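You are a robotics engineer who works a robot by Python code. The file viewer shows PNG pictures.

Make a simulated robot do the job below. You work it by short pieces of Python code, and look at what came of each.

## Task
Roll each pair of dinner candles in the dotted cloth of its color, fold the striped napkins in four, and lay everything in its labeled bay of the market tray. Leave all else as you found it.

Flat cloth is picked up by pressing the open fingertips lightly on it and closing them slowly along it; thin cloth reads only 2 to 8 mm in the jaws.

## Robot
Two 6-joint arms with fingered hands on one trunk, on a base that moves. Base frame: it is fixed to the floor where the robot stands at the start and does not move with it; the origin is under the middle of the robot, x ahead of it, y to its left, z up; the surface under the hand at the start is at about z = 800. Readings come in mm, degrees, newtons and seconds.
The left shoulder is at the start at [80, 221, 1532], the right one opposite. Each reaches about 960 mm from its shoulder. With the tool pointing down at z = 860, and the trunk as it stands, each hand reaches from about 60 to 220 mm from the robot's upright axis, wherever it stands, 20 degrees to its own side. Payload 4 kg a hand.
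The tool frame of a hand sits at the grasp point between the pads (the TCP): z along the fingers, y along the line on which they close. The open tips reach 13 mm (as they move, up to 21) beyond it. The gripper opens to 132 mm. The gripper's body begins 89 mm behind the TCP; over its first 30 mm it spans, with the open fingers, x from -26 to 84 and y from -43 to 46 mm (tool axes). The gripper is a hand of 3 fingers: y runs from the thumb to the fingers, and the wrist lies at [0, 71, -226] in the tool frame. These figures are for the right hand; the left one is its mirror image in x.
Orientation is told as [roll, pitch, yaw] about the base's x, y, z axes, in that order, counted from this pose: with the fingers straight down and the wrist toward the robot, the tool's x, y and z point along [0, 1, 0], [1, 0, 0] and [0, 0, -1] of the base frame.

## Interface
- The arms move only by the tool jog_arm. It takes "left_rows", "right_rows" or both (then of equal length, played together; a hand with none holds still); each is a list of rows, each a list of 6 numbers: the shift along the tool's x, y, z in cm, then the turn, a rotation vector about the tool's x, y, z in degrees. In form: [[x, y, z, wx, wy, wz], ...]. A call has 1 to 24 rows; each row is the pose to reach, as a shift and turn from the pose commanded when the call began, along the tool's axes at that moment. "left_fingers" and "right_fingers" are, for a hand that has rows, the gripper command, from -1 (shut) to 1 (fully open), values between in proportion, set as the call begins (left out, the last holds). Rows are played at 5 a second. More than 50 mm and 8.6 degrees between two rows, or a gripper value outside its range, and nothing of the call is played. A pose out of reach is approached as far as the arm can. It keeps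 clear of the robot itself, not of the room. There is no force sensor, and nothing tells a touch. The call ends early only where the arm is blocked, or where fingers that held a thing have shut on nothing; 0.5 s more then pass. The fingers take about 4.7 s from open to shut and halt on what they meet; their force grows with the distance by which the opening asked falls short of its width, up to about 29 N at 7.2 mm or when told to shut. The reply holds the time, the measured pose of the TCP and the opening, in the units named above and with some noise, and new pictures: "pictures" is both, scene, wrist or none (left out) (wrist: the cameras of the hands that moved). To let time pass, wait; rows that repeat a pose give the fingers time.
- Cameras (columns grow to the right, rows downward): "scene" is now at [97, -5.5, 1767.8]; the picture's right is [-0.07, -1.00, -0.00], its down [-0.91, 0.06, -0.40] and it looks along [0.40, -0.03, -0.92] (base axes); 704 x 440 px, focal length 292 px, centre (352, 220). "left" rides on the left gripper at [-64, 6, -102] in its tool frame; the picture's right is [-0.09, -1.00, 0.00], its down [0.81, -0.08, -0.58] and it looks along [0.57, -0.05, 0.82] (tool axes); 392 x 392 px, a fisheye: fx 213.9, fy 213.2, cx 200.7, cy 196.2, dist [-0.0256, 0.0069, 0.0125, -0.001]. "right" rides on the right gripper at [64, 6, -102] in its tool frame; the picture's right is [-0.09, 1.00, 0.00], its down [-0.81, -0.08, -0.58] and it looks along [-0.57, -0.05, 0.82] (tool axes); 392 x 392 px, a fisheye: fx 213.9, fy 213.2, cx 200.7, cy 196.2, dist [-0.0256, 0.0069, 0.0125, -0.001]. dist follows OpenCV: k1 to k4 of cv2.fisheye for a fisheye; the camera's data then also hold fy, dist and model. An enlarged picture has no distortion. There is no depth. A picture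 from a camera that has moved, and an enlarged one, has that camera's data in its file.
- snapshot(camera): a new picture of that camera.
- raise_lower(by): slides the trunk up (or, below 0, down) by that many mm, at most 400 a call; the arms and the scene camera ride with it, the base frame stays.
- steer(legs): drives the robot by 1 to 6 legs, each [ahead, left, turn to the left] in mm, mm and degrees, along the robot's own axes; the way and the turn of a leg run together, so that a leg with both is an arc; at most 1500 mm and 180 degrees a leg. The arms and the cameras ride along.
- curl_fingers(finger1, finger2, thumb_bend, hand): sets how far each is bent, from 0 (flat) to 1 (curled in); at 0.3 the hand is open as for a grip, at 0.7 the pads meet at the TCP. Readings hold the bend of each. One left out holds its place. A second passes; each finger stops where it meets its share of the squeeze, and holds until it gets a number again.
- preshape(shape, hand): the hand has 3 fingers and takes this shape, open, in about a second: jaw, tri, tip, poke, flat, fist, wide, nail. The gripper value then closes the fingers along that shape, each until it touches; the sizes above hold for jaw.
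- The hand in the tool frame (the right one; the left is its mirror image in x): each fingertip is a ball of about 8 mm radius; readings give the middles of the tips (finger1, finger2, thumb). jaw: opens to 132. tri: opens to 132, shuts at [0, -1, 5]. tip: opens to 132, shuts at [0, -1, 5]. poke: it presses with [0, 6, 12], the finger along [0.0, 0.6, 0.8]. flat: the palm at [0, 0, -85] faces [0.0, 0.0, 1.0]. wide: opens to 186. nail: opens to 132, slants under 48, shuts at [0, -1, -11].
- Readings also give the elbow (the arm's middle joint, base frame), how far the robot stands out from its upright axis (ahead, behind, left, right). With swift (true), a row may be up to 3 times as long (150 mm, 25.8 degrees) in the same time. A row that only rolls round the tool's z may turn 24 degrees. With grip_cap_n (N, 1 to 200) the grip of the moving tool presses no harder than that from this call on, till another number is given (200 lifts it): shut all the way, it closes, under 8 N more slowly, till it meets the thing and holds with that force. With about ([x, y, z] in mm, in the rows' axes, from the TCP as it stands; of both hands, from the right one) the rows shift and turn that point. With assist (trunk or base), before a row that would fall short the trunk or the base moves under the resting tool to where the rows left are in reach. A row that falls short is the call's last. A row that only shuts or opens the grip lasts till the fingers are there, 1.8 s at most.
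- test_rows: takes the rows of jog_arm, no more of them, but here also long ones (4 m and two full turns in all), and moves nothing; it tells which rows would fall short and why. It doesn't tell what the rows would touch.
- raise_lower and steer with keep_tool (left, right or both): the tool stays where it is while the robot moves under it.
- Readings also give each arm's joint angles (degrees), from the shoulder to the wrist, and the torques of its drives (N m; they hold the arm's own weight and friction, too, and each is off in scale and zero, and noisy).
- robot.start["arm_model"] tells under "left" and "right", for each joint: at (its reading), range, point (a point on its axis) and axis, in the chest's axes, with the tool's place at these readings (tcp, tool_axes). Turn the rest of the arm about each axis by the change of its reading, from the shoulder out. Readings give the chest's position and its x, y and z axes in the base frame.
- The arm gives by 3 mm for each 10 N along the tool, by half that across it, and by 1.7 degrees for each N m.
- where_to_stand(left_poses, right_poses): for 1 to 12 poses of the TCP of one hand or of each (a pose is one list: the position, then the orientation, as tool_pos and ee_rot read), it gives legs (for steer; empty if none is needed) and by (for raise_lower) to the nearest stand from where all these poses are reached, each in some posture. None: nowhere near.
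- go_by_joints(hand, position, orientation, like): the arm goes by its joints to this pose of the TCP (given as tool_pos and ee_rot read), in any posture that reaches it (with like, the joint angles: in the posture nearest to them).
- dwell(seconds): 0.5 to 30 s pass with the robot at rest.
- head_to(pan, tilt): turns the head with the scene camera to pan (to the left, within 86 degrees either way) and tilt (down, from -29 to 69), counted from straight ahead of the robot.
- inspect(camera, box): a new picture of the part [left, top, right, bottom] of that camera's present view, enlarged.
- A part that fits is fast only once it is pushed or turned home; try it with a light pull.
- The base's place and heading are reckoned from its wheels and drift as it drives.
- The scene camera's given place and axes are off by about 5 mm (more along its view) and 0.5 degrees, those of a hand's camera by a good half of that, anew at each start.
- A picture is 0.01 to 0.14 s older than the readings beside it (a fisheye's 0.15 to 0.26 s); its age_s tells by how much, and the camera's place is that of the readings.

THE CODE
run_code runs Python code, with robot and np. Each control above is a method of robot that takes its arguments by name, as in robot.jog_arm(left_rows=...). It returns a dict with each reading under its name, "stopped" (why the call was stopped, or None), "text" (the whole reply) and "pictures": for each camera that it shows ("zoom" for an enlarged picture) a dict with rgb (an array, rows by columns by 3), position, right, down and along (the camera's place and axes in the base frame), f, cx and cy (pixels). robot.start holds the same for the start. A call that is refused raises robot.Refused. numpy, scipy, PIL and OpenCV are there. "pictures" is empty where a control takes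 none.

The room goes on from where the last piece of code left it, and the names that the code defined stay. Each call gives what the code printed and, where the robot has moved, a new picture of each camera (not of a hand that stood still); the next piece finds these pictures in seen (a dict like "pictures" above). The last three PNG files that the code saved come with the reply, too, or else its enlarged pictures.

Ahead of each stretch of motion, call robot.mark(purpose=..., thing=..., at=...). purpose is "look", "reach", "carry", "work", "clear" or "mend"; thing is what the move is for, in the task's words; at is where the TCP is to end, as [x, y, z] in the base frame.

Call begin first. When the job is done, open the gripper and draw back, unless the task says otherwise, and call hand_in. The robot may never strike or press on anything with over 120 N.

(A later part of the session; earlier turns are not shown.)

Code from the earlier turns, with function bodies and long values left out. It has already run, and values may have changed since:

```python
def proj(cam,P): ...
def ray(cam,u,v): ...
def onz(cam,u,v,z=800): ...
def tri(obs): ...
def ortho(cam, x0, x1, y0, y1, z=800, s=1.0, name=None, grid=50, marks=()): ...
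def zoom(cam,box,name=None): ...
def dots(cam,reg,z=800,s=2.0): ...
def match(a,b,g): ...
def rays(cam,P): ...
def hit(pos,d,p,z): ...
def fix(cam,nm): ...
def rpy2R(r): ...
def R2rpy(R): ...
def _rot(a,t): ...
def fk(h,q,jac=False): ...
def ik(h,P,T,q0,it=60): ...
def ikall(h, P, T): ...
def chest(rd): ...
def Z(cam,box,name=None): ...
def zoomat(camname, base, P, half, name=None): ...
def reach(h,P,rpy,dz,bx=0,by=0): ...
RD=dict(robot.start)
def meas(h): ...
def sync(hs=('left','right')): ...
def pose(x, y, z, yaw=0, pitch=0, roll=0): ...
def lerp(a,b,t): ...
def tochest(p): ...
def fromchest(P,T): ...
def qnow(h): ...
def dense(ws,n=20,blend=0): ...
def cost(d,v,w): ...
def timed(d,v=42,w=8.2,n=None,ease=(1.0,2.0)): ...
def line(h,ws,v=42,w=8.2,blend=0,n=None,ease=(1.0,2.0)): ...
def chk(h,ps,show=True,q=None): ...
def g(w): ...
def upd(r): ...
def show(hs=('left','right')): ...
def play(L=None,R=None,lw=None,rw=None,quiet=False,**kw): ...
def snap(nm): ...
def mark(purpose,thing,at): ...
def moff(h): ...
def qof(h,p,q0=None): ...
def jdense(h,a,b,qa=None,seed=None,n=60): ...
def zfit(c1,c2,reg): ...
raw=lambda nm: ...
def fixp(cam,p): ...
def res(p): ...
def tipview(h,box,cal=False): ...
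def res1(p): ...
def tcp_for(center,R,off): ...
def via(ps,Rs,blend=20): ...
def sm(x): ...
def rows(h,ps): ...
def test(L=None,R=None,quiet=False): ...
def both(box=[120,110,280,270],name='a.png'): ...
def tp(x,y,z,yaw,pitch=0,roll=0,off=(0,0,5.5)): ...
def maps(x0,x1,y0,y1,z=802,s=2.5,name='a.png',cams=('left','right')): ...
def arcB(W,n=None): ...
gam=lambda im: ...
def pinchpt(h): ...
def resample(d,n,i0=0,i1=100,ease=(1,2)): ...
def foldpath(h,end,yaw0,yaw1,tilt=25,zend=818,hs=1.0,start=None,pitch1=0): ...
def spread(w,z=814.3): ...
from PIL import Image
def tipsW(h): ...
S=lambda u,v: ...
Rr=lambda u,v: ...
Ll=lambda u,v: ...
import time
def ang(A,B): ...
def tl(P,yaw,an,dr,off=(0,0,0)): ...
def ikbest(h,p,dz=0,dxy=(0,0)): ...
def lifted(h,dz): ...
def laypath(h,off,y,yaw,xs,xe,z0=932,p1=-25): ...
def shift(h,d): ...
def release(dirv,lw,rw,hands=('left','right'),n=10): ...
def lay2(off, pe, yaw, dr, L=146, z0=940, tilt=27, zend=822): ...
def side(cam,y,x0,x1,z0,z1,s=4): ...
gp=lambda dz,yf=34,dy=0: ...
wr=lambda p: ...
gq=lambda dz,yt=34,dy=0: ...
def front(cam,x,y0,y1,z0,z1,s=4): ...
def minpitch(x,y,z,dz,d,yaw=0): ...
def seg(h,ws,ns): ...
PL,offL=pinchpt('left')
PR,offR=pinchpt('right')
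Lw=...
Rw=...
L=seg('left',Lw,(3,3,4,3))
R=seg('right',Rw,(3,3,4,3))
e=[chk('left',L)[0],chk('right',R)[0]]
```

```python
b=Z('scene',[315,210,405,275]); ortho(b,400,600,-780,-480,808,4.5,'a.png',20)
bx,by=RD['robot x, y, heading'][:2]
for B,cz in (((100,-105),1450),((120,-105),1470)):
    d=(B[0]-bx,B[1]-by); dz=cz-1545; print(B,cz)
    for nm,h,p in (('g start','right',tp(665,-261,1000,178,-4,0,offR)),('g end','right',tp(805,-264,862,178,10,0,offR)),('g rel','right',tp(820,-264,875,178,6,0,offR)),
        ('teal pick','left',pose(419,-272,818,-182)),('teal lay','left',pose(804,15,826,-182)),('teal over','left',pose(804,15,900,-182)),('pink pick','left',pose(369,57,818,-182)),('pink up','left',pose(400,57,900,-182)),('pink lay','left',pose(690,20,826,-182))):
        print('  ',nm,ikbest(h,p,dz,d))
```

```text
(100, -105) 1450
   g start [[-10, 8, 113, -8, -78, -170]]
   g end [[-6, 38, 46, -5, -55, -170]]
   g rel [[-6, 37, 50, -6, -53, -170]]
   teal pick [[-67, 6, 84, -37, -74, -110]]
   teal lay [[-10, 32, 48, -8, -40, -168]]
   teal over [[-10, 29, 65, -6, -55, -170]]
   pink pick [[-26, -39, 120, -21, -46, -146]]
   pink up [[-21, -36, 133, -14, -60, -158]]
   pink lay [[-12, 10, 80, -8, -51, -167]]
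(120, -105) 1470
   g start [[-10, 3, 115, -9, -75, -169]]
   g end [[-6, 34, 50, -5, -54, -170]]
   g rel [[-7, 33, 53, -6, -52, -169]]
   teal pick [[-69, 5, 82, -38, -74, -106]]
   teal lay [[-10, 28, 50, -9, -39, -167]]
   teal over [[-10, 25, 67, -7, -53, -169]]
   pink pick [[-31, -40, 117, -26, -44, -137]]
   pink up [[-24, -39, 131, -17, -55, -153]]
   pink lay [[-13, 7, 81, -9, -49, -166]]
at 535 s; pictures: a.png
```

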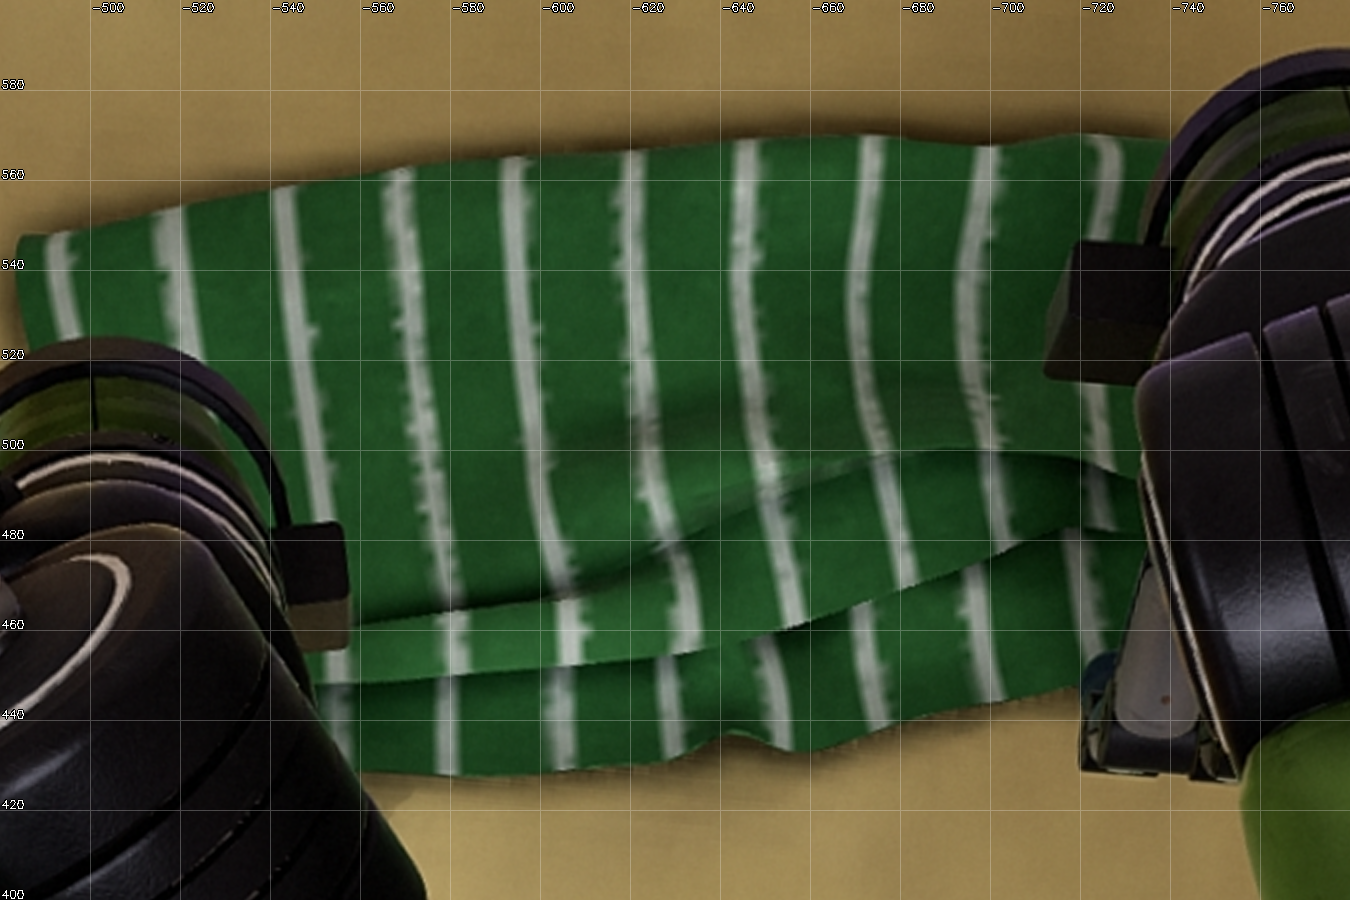

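```python
mark('reach','green striped napkin',(507,-623.5,813))
L=line('left',[pose(440,-440,915,-176,0,-10),pose(470,-385,935,-170,0,-8)],n=7,blend=30)
R=line('right',[pose(480,-690,872,135,-6),pose(507,-623.5,846,93),pose(507,-623.5,812.8,93)],blend=22)
e=[chk('left',L)[0],chk('right',R)[0]]
Lp=L+[L[-1]]*(len(R)-len(L)); print('wrist distance',min(np.linalg.norm(wr(a)-wr(b)) for a,b in zip(Lp,R)).round())
if max(e)<2 and test(L,R,quiet=True):
    play(L,R,lw=74,rw=62)
    c1=Z('right',[70,70,330,330])
    mark('work','green striped napkin',(507,-623.5,813))
    play(R=[R[-1]]*2,rw=0,grip_cap_n=15)
    c2=Z('right',[70,70,330,330])
    Image.fromarray(np.hstack([c1['rgb'],c2['rgb']])).resize((1568,784),Image.LANCZOS).save('c.png')
```

```text
left 7 rows; ik err 0.1 qmin [ -41.  -23.  102.  -32.  -57. -160.] qmax [  -6.  -18.  114.   -5.  -49. -121.] zmin 873
right 13 rows; ik err 0.3 qmin [ -33.  -19.   61.  -44.  -97. -147.] qmax [-15.  10. 101. -21. -46. -55.] zmin 813
wrist distance 218.0
left [468.9, -384.4, 934.8] [8.0, -1.4, -170.4] w 73.5 err [-1.1  0.6 -0.2] tips [[-11.9, 45.2, 4.5], [11.6, 44.9, 5.2], [0.8, -46.5, 4.6]] q [  -6.  -21.  114.   -4.  -54. -160.] tq [0.13, 3.7, 1.73, 6.78, 0.13, 0.58, -0.07]
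right [506.8, -623.3, 815.1] [0.0, -0.2, 93.0] w 60.6 err [-0.2  0.2  2.3] tips [[11.8, 37.8, 4.4], [-11.8, 37.2, 5.3], [0.3, -40.7, 3.7]] q [-33.  10.  62. -34. -94. -56.] tq [0.95, 10.29, -0.21, 2.94, 0.32, 0.02, 0.03]
t 537.7 chest [73.9, -560.4, 1545.6] stopped None
right [506.9, -623.4, 814.9] [0.0, 0.1, 92.9] w 1.0 err [-0.1  0.1  2.1] tips [[11.6, 4.5, 4.3], [-12.3, 3.1, 4.3], [-0.2, -11.1, 3.7]] q [-33.  10.  62. -34. -94. -55.] tq [0.66, 10.71, -0.29, 3.02, -0.07, 0.09, 0.15]
t 541.8 chest [74.5, -559.8, 1545.4] stopped None
at 542 s; pictures: scene, right, left, c.png
```

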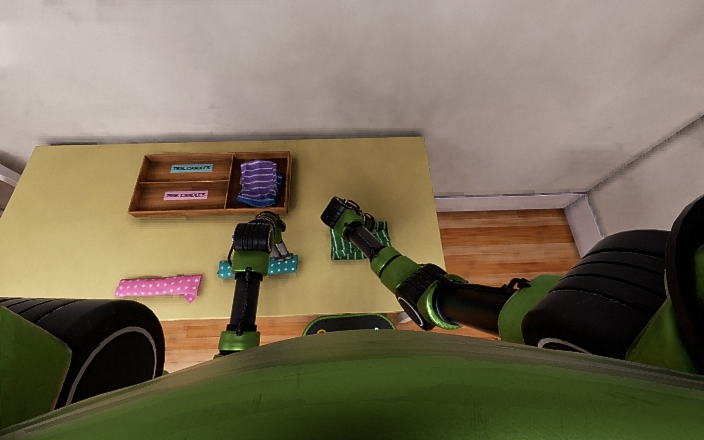

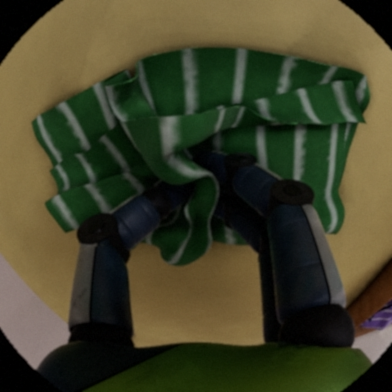

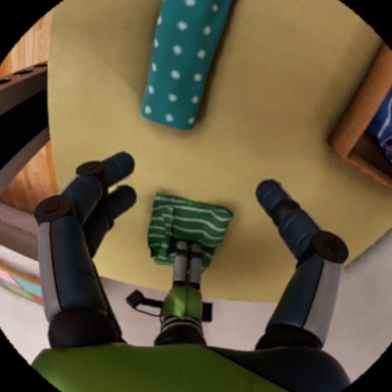

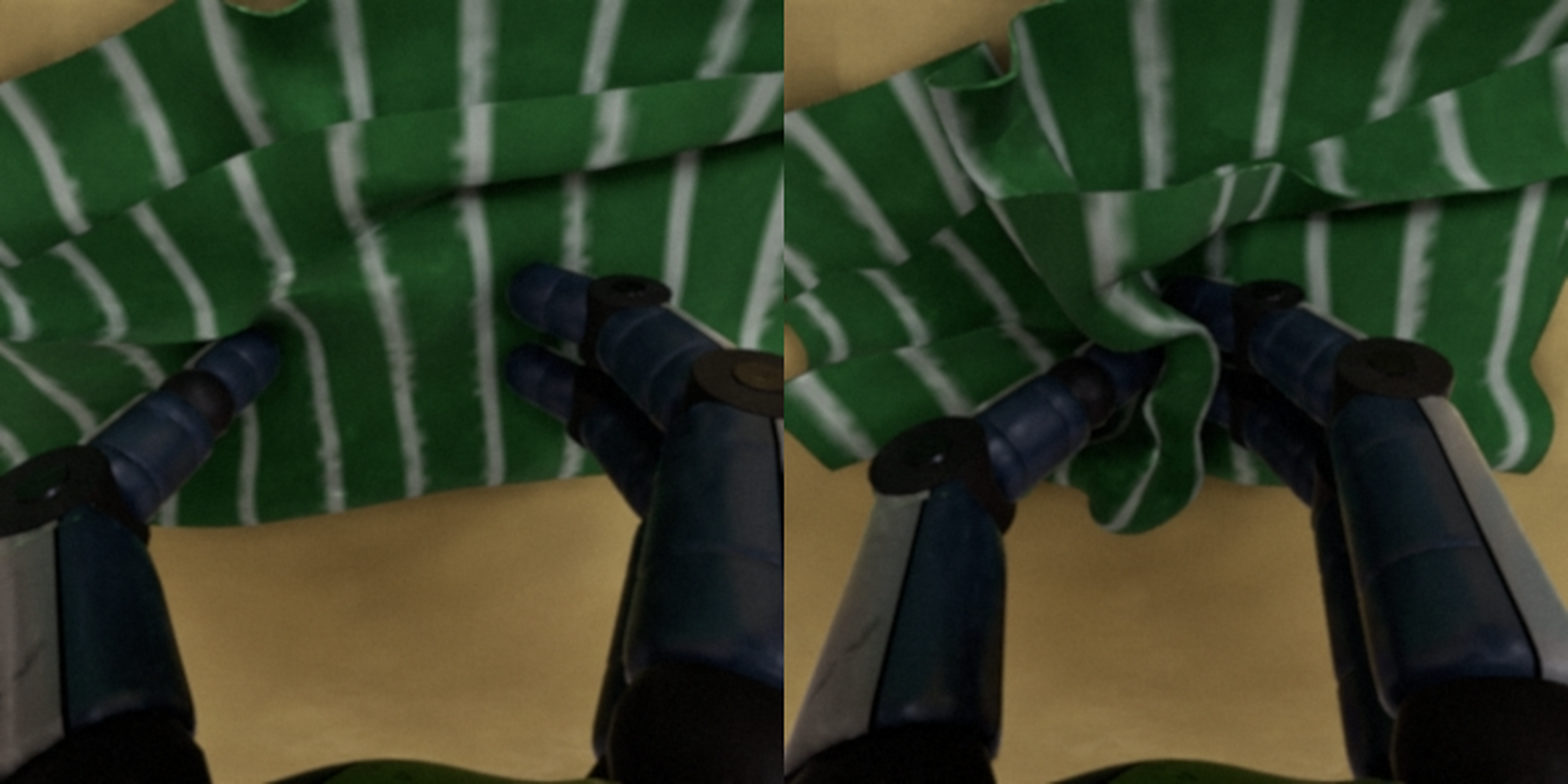

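```python
PR,offR=pinchpt('right'); print(PR,offR)
mark('carry','green striped napkin into the NAPKINS bay',(665,-261,1010))
R=line('right',[tp(508,-626,870,94,-2,0,offR),tp(520,-650,945,110,-5,0,offR),tp(565,-695,1030,150,-5,0,offR),tp(610,-712,1080,178,-4,0,offR)],v=26,w=7,blend=25)
L=line('left',[pose(470,-440,1000,-176,0,0)],n=len(R))
e=[chk('left',L)[0],chk('right',R)[0]]
print('wrist distance',min(np.linalg.norm(wr(a)-wr(b)) for a,b in zip(L,R)).round())
if max(e)<2 and test(L,R,quiet=True):
    play(L,R); time.sleep(0.5)
    c0=snap('left'); uv=proj(c0,[610,-712,990]); print(uv)
    b=Z('scene',[350,140,450,240]); Image.fromarray(b['rgb']).resize((1408,880),Image.LANCZOS).save('b.png')
    c=Z('left',[int(uv[0])-60,int(uv[1])-70,int(uv[0])+60,int(uv[1])+50]); c2=Z('right',[100,50,300,280])
    Image.fromarray(np.hstack([c['rgb'],c2['rgb']])).resize((1568,784),Image.LANCZOS).save('c.png')
```

```text
[ 507.19 -627.14  807.8 ] [ 0.   -3.65  5.  ]
left 17 rows; ik err 0.2 qmin [ -23.  -20.  114.  -18.  -69. -159.] qmax [  -7.  -17.  122.   -6.  -55. -152.] zmin 937
right 17 rows; ik err 0.2 qmin [ -33.   -3.   65.  -43. -102. -168.] qmax [-11.   9. 116.  -9. -76. -57.] zmin 825
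wrist distance 201.0
left [470.0, -439.2, 999.7] [0.3, -0.1, -175.9] w 73.5 err [ 0.   0.8 -0.3] tips [[-11.9, 45.2, 4.5], [11.6, 44.9, 5.2], [0.8, -46.5, 4.6]] q [ -23.  -17.  122.  -18.  -69. -152.] tq [0.88, 4.06, 1.57, 6.85, -0.46, 0.51, 0.01]
right [605.5, -712.0, 1084.3] [-0.2, 4.0, 178.2] w 0.1 err [-0.5 -0.1 -0.4] tips [[11.6, 4.5, 4.3], [-12.4, 3.6, 5.4], [0.3, -8.9, 3.2]] q [ -11.    2.  116.   -9.  -76. -168.] tq [1.11, 11.67, -0.23, 4.99, -0.13, 0.58, 0.01]
t 545.8 chest [75.3, -560.6, 1545.4] stopped None
[254.41 332.18]
at 547 s; pictures: scene, right, left, b.png, c.png
```

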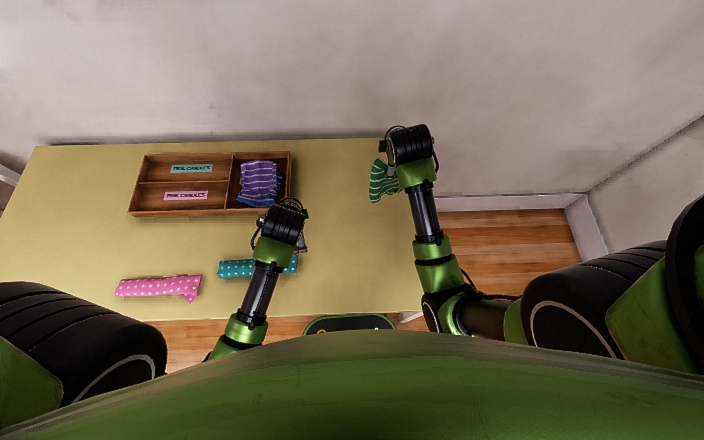

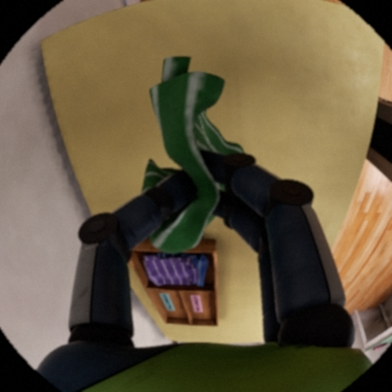

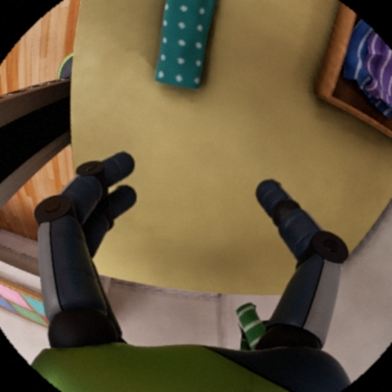

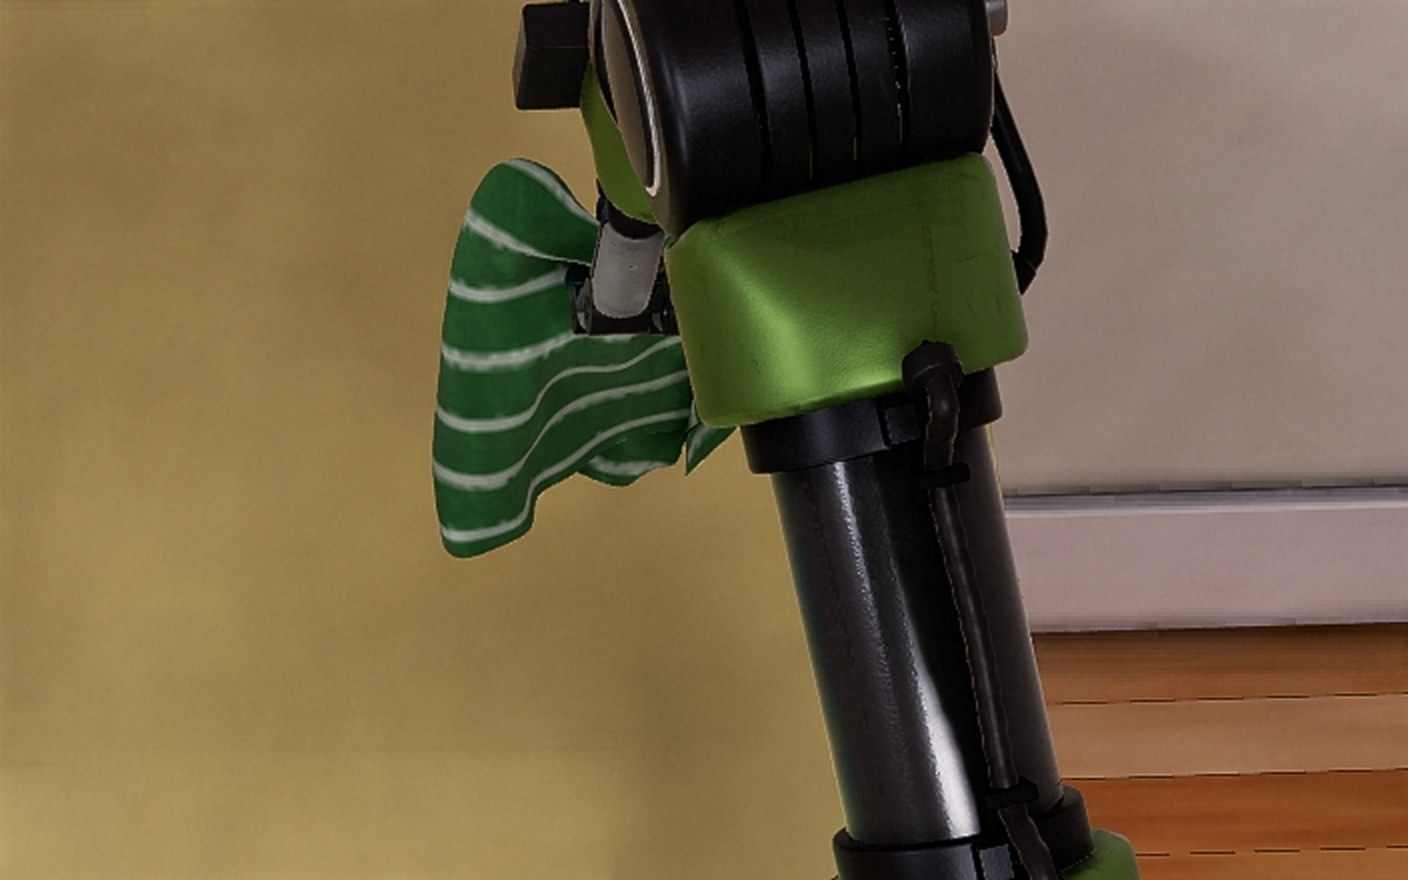

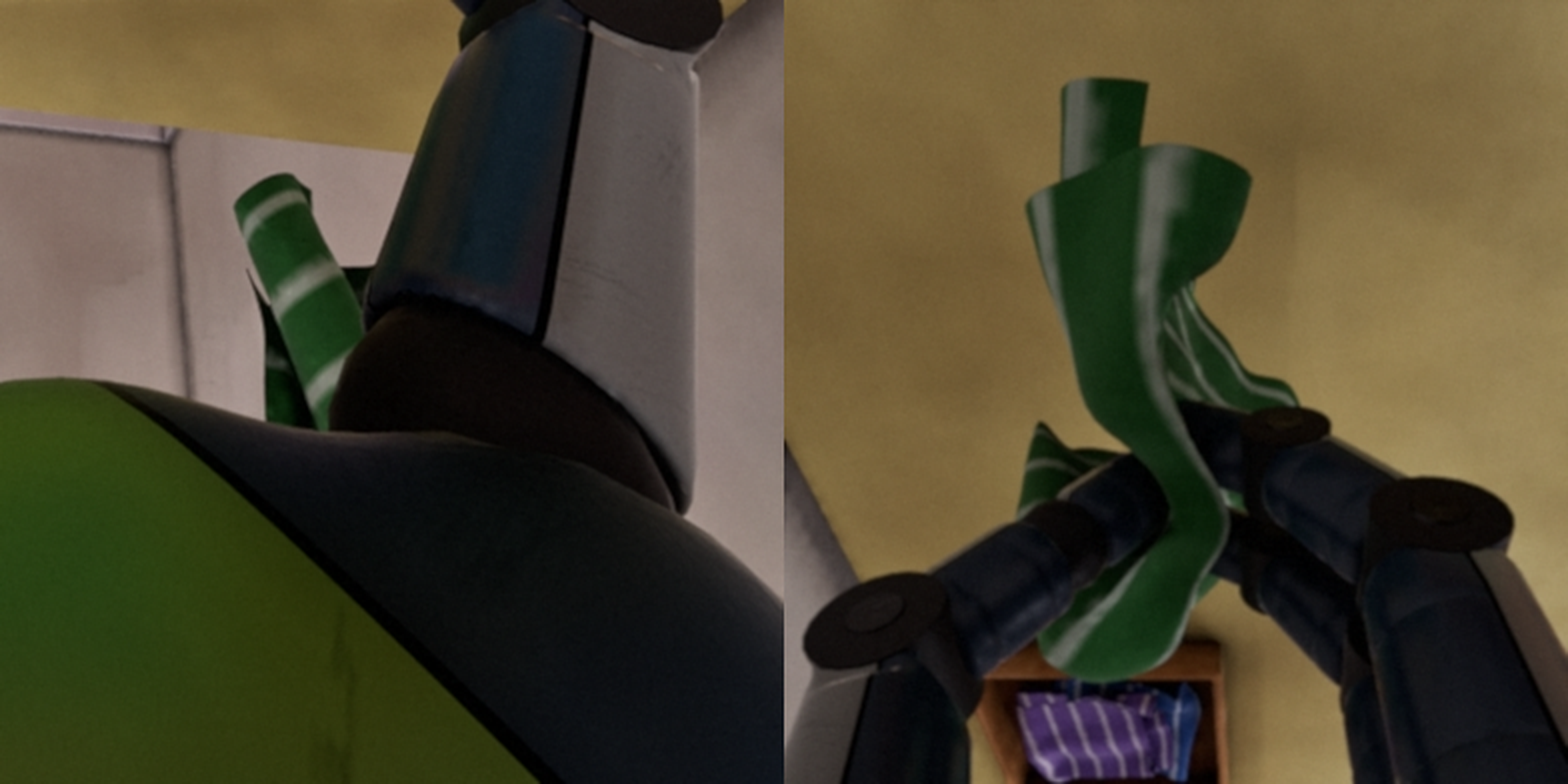

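```python
bx,by,bh=RD['robot x, y, heading']
r=robot.steer(legs=[[120-bx,-103-by,0]]); upd(r); sync(); print(RD['robot x, y, heading'],RD['stopped'])
r=robot.raise_lower(by=-75); upd(r); sync(); show()
cr=snap('right'); b=Z('scene',[370,125,490,225])
P_,_=pinchpt('right'); print(P_)
Image.fromarray(np.hstack([ortho(c,580,900,-420,-100,848,2.3,None,20,marks=[P_]) for c in (b,cr)])).save('a.png')
```

```text
[123.4, -95.7, 0.1] None
left [519.6, 26.7, 924.5] [0.1, -0.2, -175.8] w 73.5 err [0. 0. 0.] tips [[-11.9, 45.2, 4.5], [11.6, 44.9, 5.2], [0.8, -46.5, 4.6]] q [ -23.  -17.  122.  -18.  -69. -152.] tq [0.2, 3.18, 1.48, 6.68, -0.29, 0.61, 0.11]
right [655.7, -246.0, 1010.1] [-0.2, 4.0, 178.3] w 0.1 err [0. 0. 0.] tips [[11.6, 4.5, 4.3], [-12.4, 3.6, 5.4], [0.3, -8.9, 3.2]] q [ -11.    2.  117.   -9.  -76. -168.] tq [0.8, 10.45, -0.37, 5.25, -0.27, 0.81, 0.11]
t 551.2 chest [125.2, -95.5, 1470.7] stopped None
[ 658.47 -246.06 1005.28]
at 552 s; pictures: scene, right, left, a.png
```

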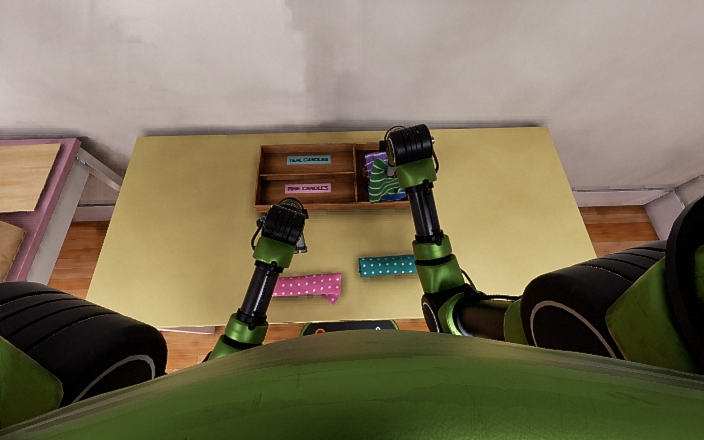

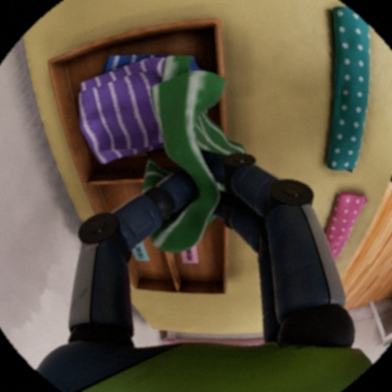

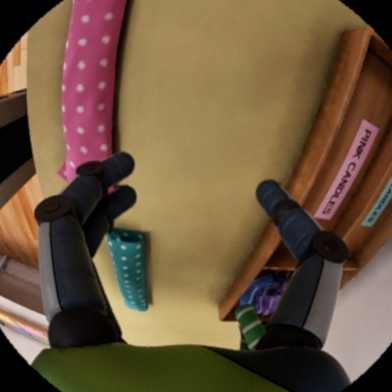

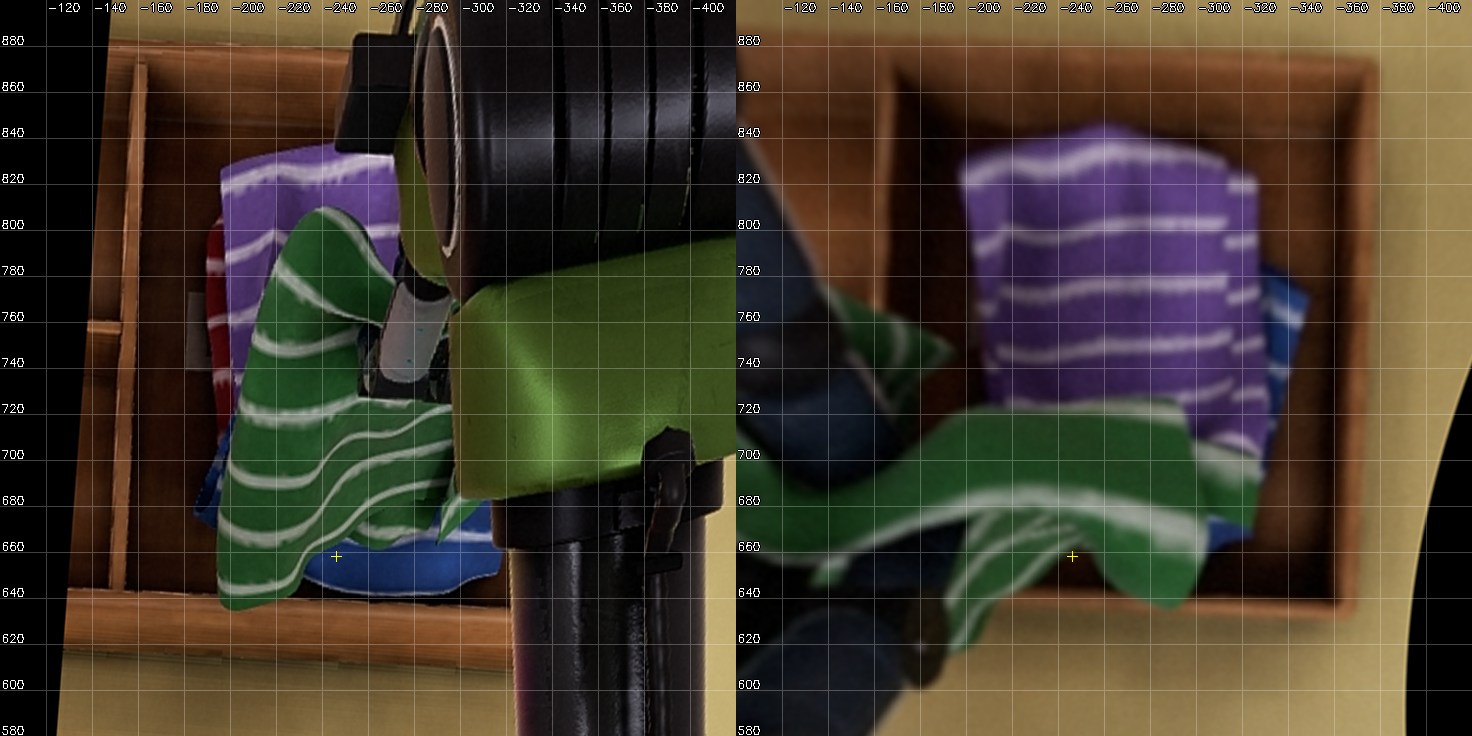

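```python
_,offR=pinchpt('right')
mark('carry','green striped napkin into the NAPKINS bay',(792,-258,862))
W=[tp(664,-254,965,178,-3,0,offR),tp(671,-255,941,178,-1,0,offR),tp(712,-256,912,178,4,0,offR),tp(768,-257,868,177.5,9,0,offR),tp(792,-258,856,177.5,10,0,offR)]
R=line('right',W,v=22,blend=12); e,_=chk('right',R)
if e<2 and test(R=R,quiet=True):
    play(R=R)
    cl=snap('right'); cs=Z('scene',[345,130,435,215])
    ims=[ortho(c,620,900,-400,-120,842,2.6,None,20,marks=[pinchpt('right')[0]]) for c in (cl,cs)]
    Image.fromarray(np.hstack(ims)).save('a.png')
```

```text
right 12 rows; ik err 0.2 qmin [ -11.    2.   54.   -9.  -75. -170.] qmax [  -6.   31.  115.   -6.  -55. -168.] zmin 861
right [790.6, -257.9, 860.9] [0.3, -9.9, 177.5] w 0.1 err [ 0.1 -0.  -0.4] tips [[11.6, 4.5, 4.3], [-12.4, 3.6, 5.4], [0.3, -8.9, 3.2]] q [  -6.   30.   54.   -6.  -55. -169.] tq [1.03, 20.12, -0.36, 5.03, -0.2, 0.55, 0.07]
t 554.7 chest [125.6, -95.6, 1470.8] stopped None
at 555 s; pictures: scene, right, a.png
```

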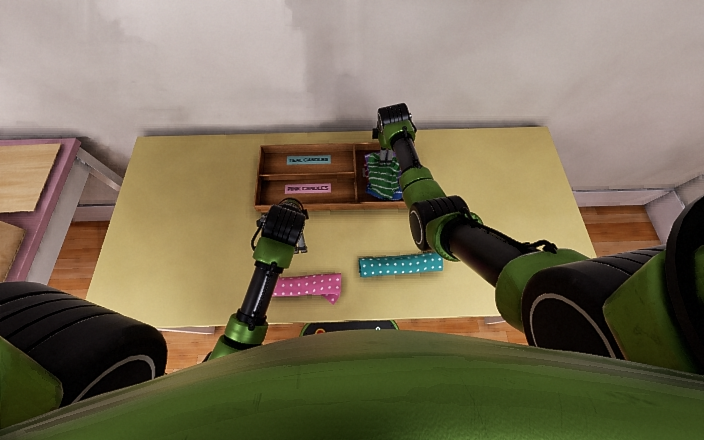

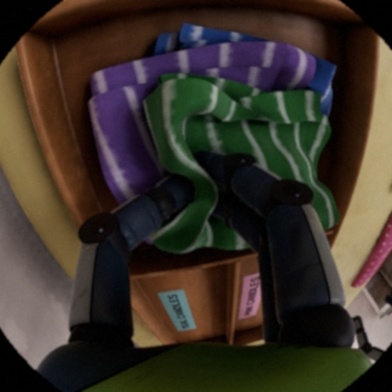

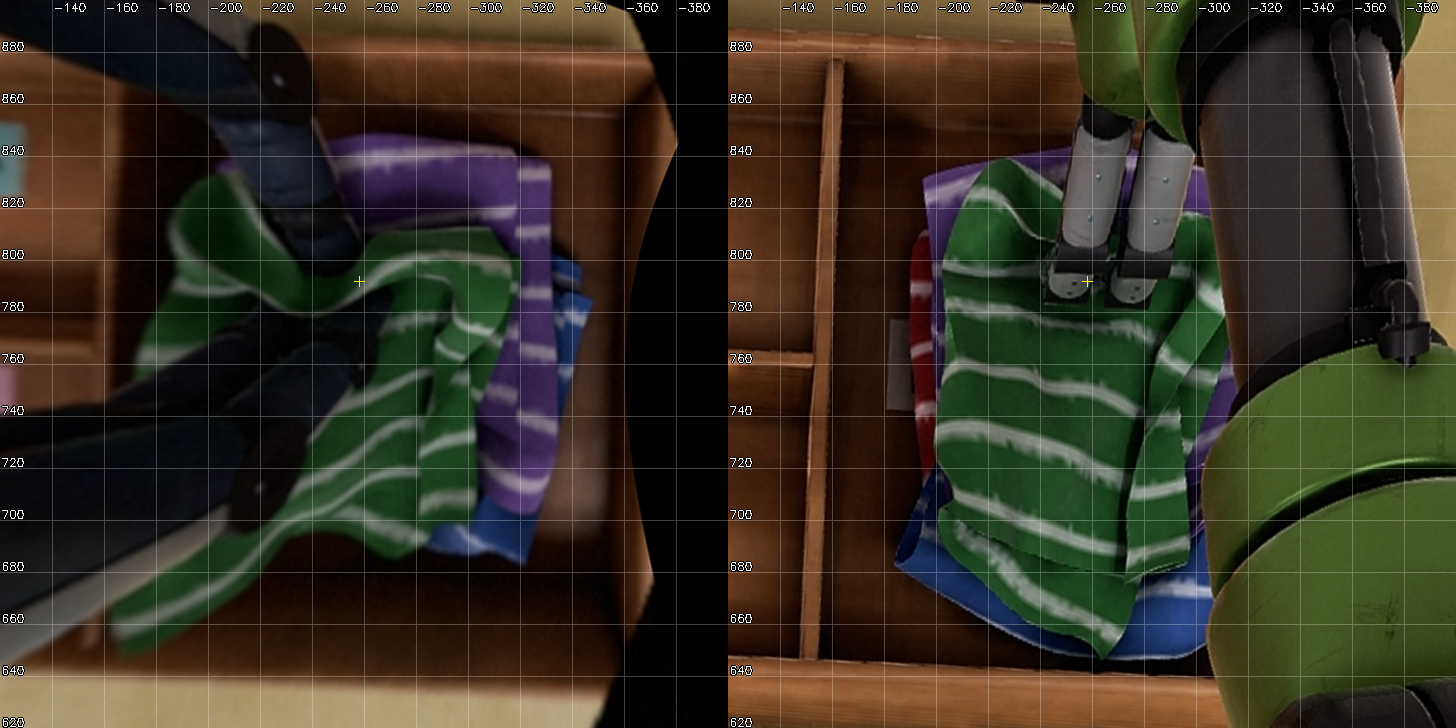

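```python
c=Z('left',[225,255,305,345]); b=Z('scene',[355,145,415,205])
Image.fromarray(c['rgb']).resize((900,900),Image.LANCZOS).save('c.png'); Image.fromarray(b['rgb']).resize((1408,880),Image.LANCZOS).save('b.png')
a=Z('right',[120,50,350,280]); Image.fromarray(a['rgb']).resize((1000,1000),Image.LANCZOS).save('a.png')
```

```text
at 555 s; pictures: c.png, b.png, a.png
```

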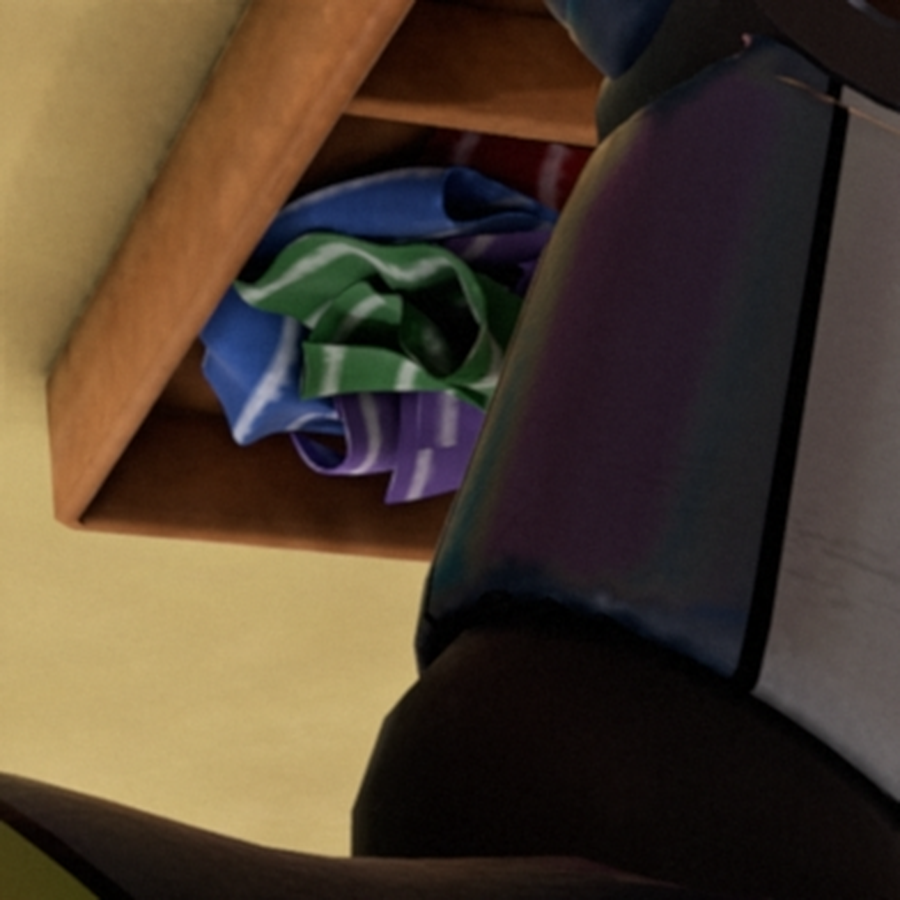

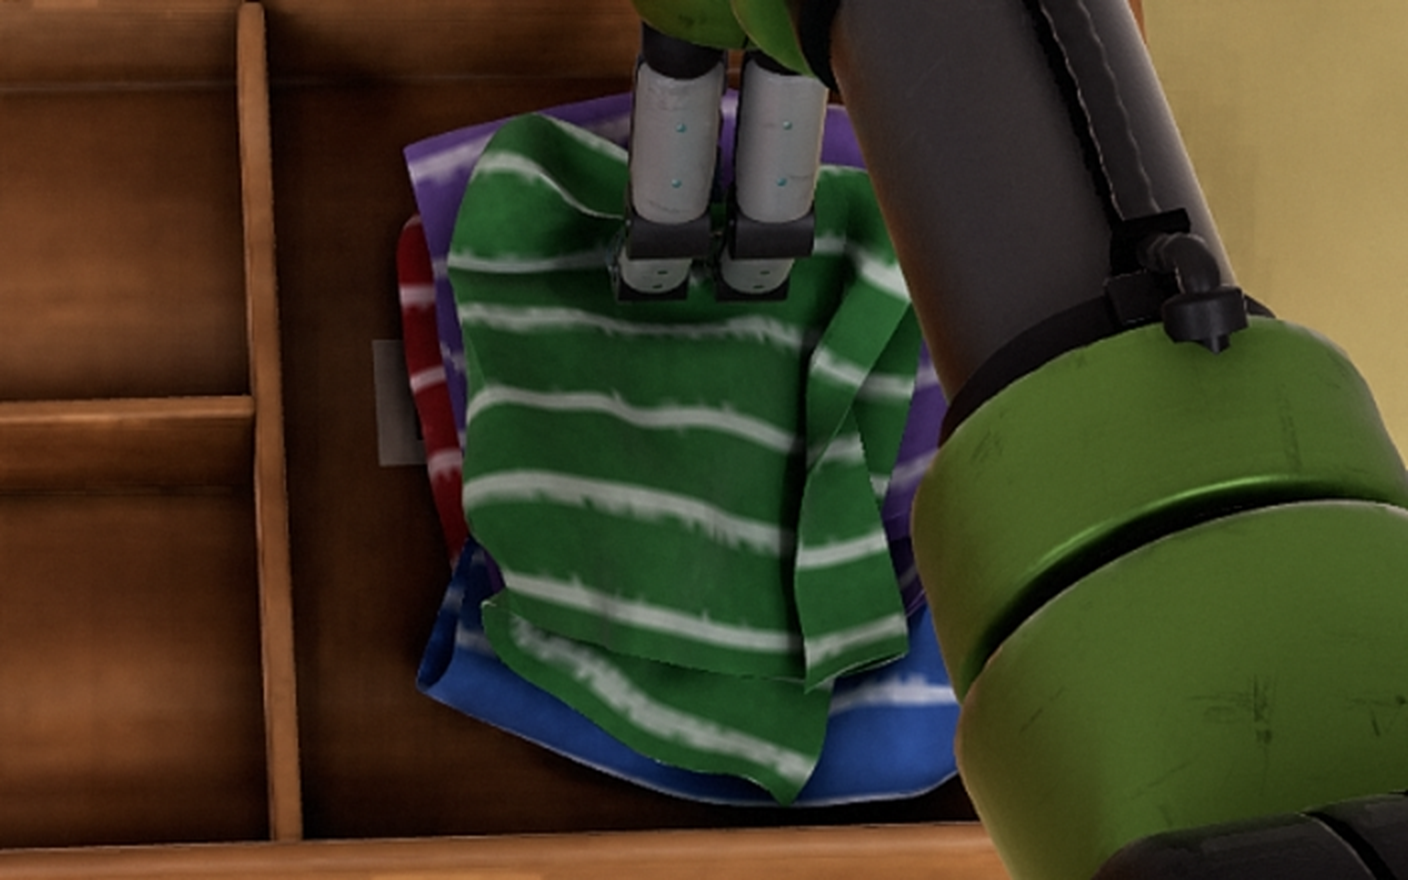

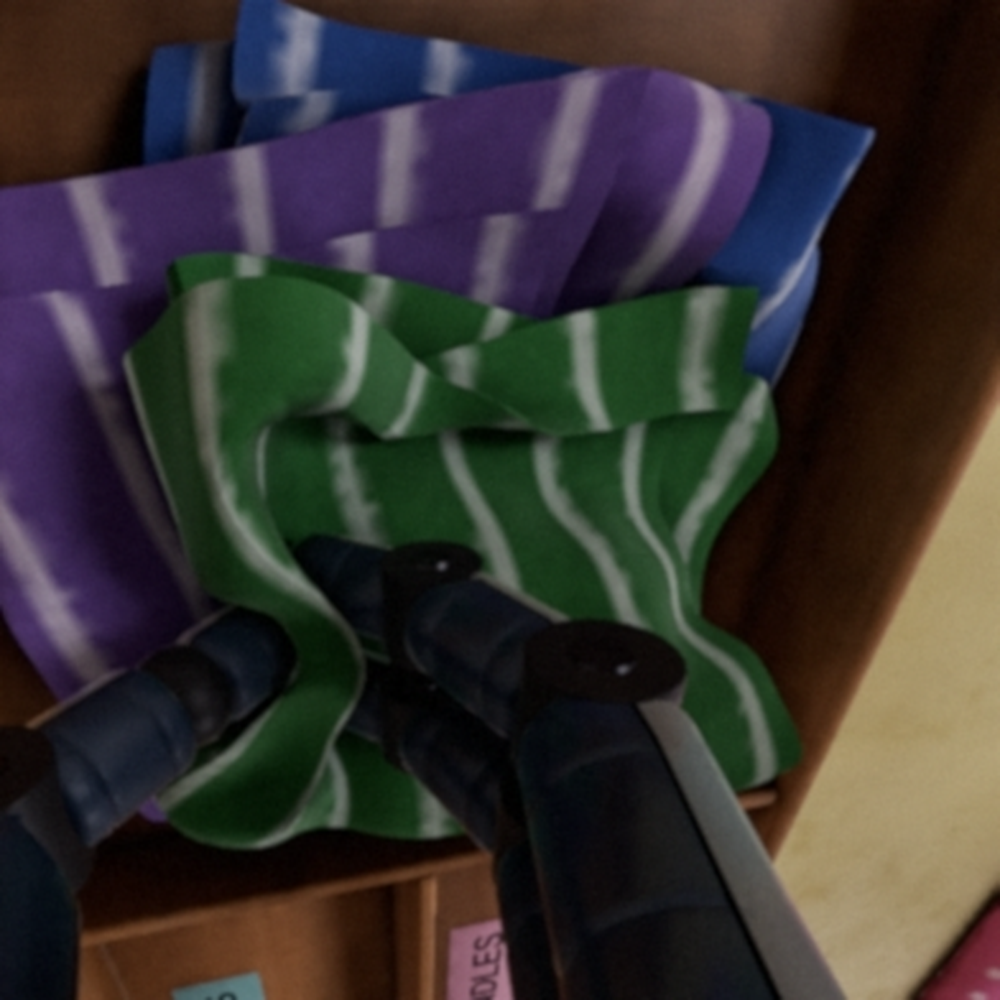

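```python
mark('clear','green striped napkin',(800,-275,915))
W=[tp(799,-258,859,177.5,9,0,offR),tp(812,-258,868,177.5,6,0,offR),tp(816,-258,893,177,2,0,offR),tp(785,-272,925,174,-2,0,offR)]
R=[shift('right',[0.5,0,-2]),shift('right',[1.5,0,-2])]+line('right',W,v=13,blend=8)
e,_=chk('right',R)
if e<2 and test(R=R,quiet=True):
    play(R=R,rw=44)
    cl=snap('right'); cs=Z('scene',[345,130,435,215])
    ims=[ortho(c,620,900,-400,-120,842,2.6,None,20,marks=[pinchpt('right')[0]]) for c in (cl,cs)]
    Image.fromarray(np.hstack(ims)).save('a.png')
    c=Z('left',[225,255,305,345]); Image.fromarray(c['rgb']).resize((900,900),Image.LANCZOS).save('c.png')
```

```text
right 11 rows; ik err 0.2 qmin [  -6.   19.   53.   -9.  -59. -169.] qmax [  -6.   31.   81.   -6.  -53. -166.] zmin 859
right [782.4, -272.0, 929.1] [-0.1, 1.8, 174.0] w 43.6 err [-0.  -0.3 -0.8] tips [[12.6, 30.0, 5.1], [-12.4, 28.9, 4.2], [-0.1, -31.0, 3.4]] q [  -6.   19.   81.   -9.  -59. -166.] tq [0.39, 16.53, -0.17, 5.85, -0.36, 0.49, 0.14]
t 557.2 chest [125.4, -95.7, 1470.8] stopped None
at 557 s; pictures: scene, right, a.png, c.png
```

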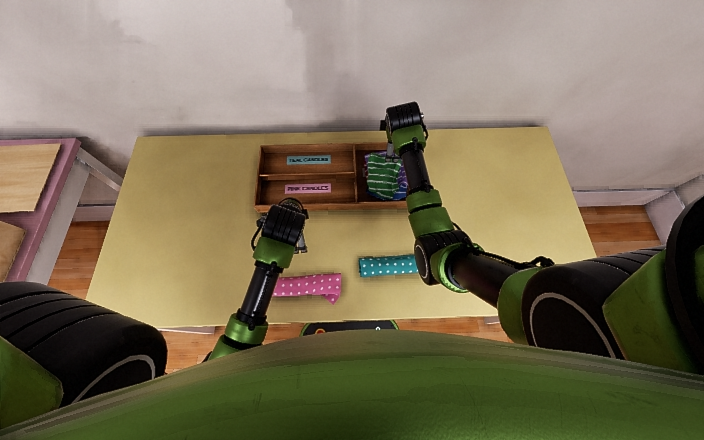

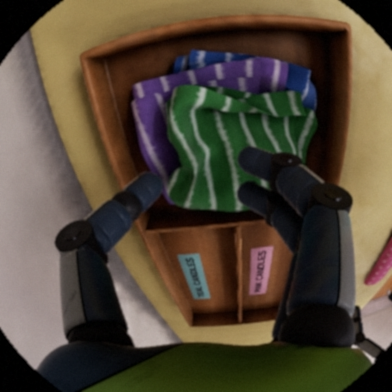

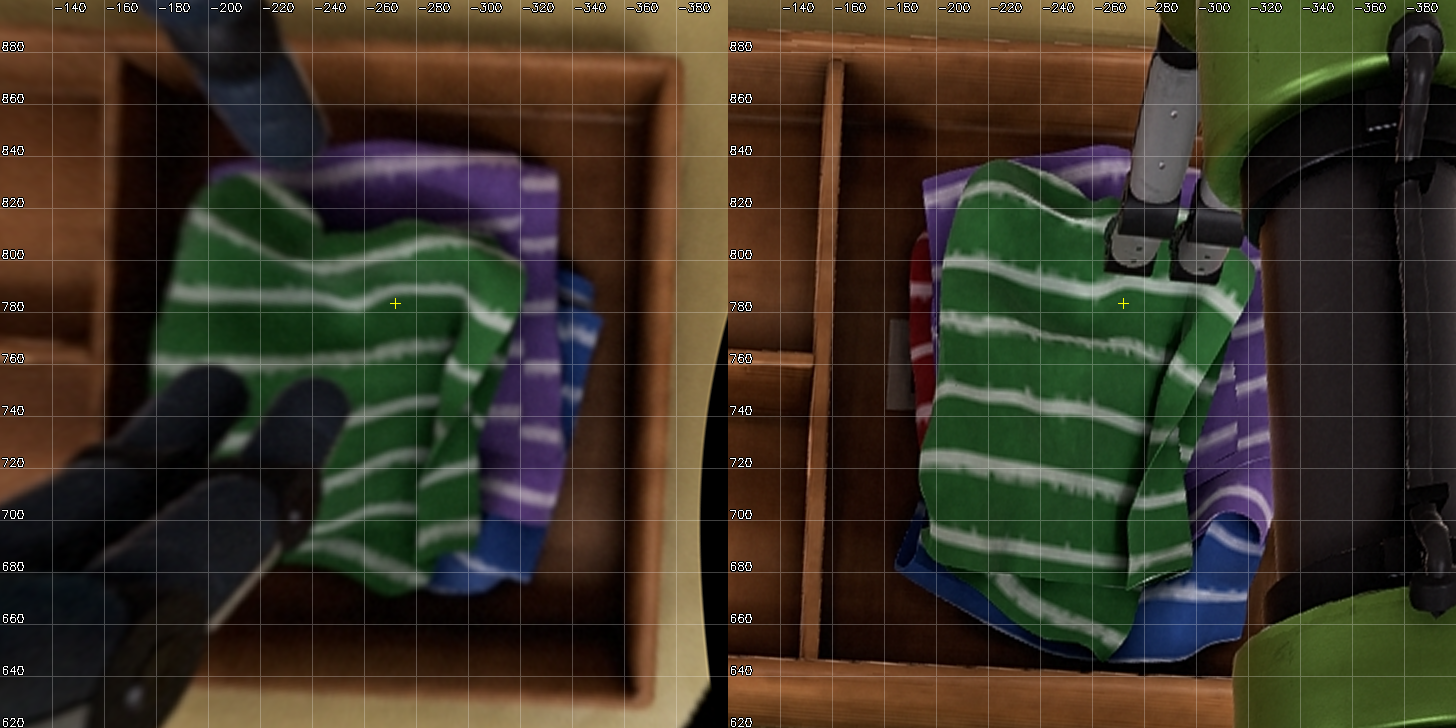

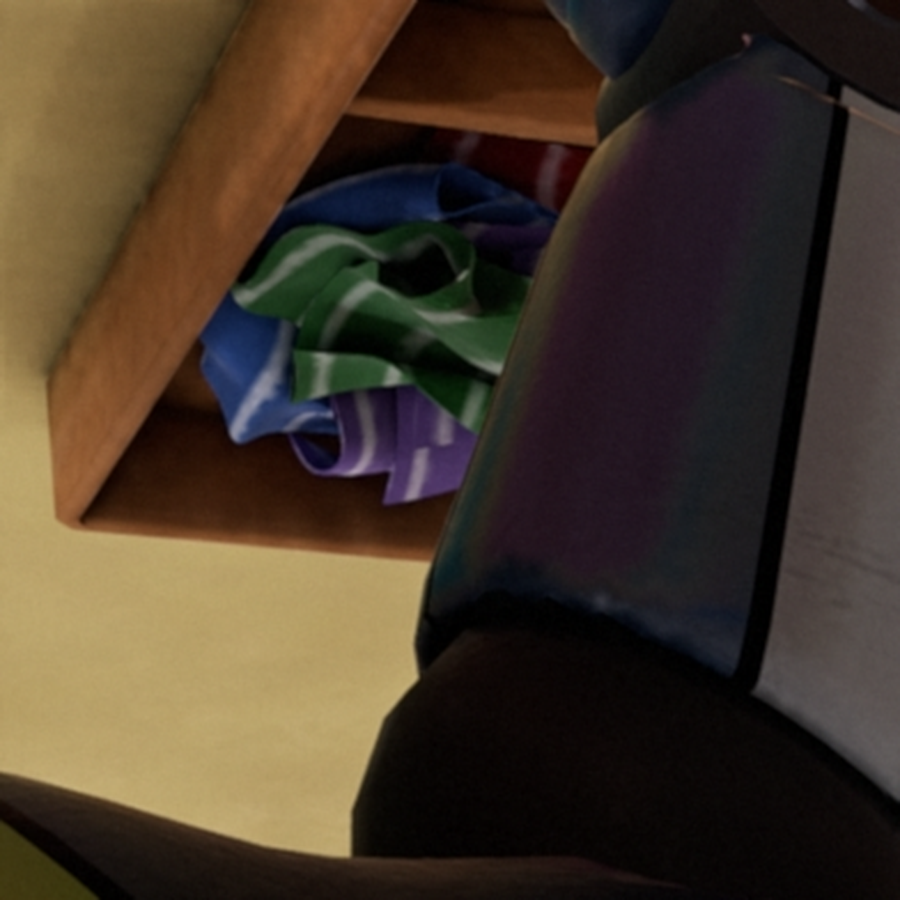

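```python
cs=Z('scene',[245,130,375,215]); cl=snap('left')
Image.fromarray(np.hstack([ortho(c,620,920,-180,220,848,1.9,None,20) for c in (cs,cl)])).save('a.png')
cs2=Z('scene',[260,245,450,315]); cr=snap('right')
Image.fromarray(np.vstack([ortho(c,320,500,-430,210,822,2.3,None,20) for c in (cs2,cl)])).save('b.png')
c=Z('left',[40,120,170,320]); Image.fromarray(c['rgb']).resize((1000,1000),Image.LANCZOS).save('c.png')
```

```text
at 557 s; pictures: a.png, b.png, c.png
```

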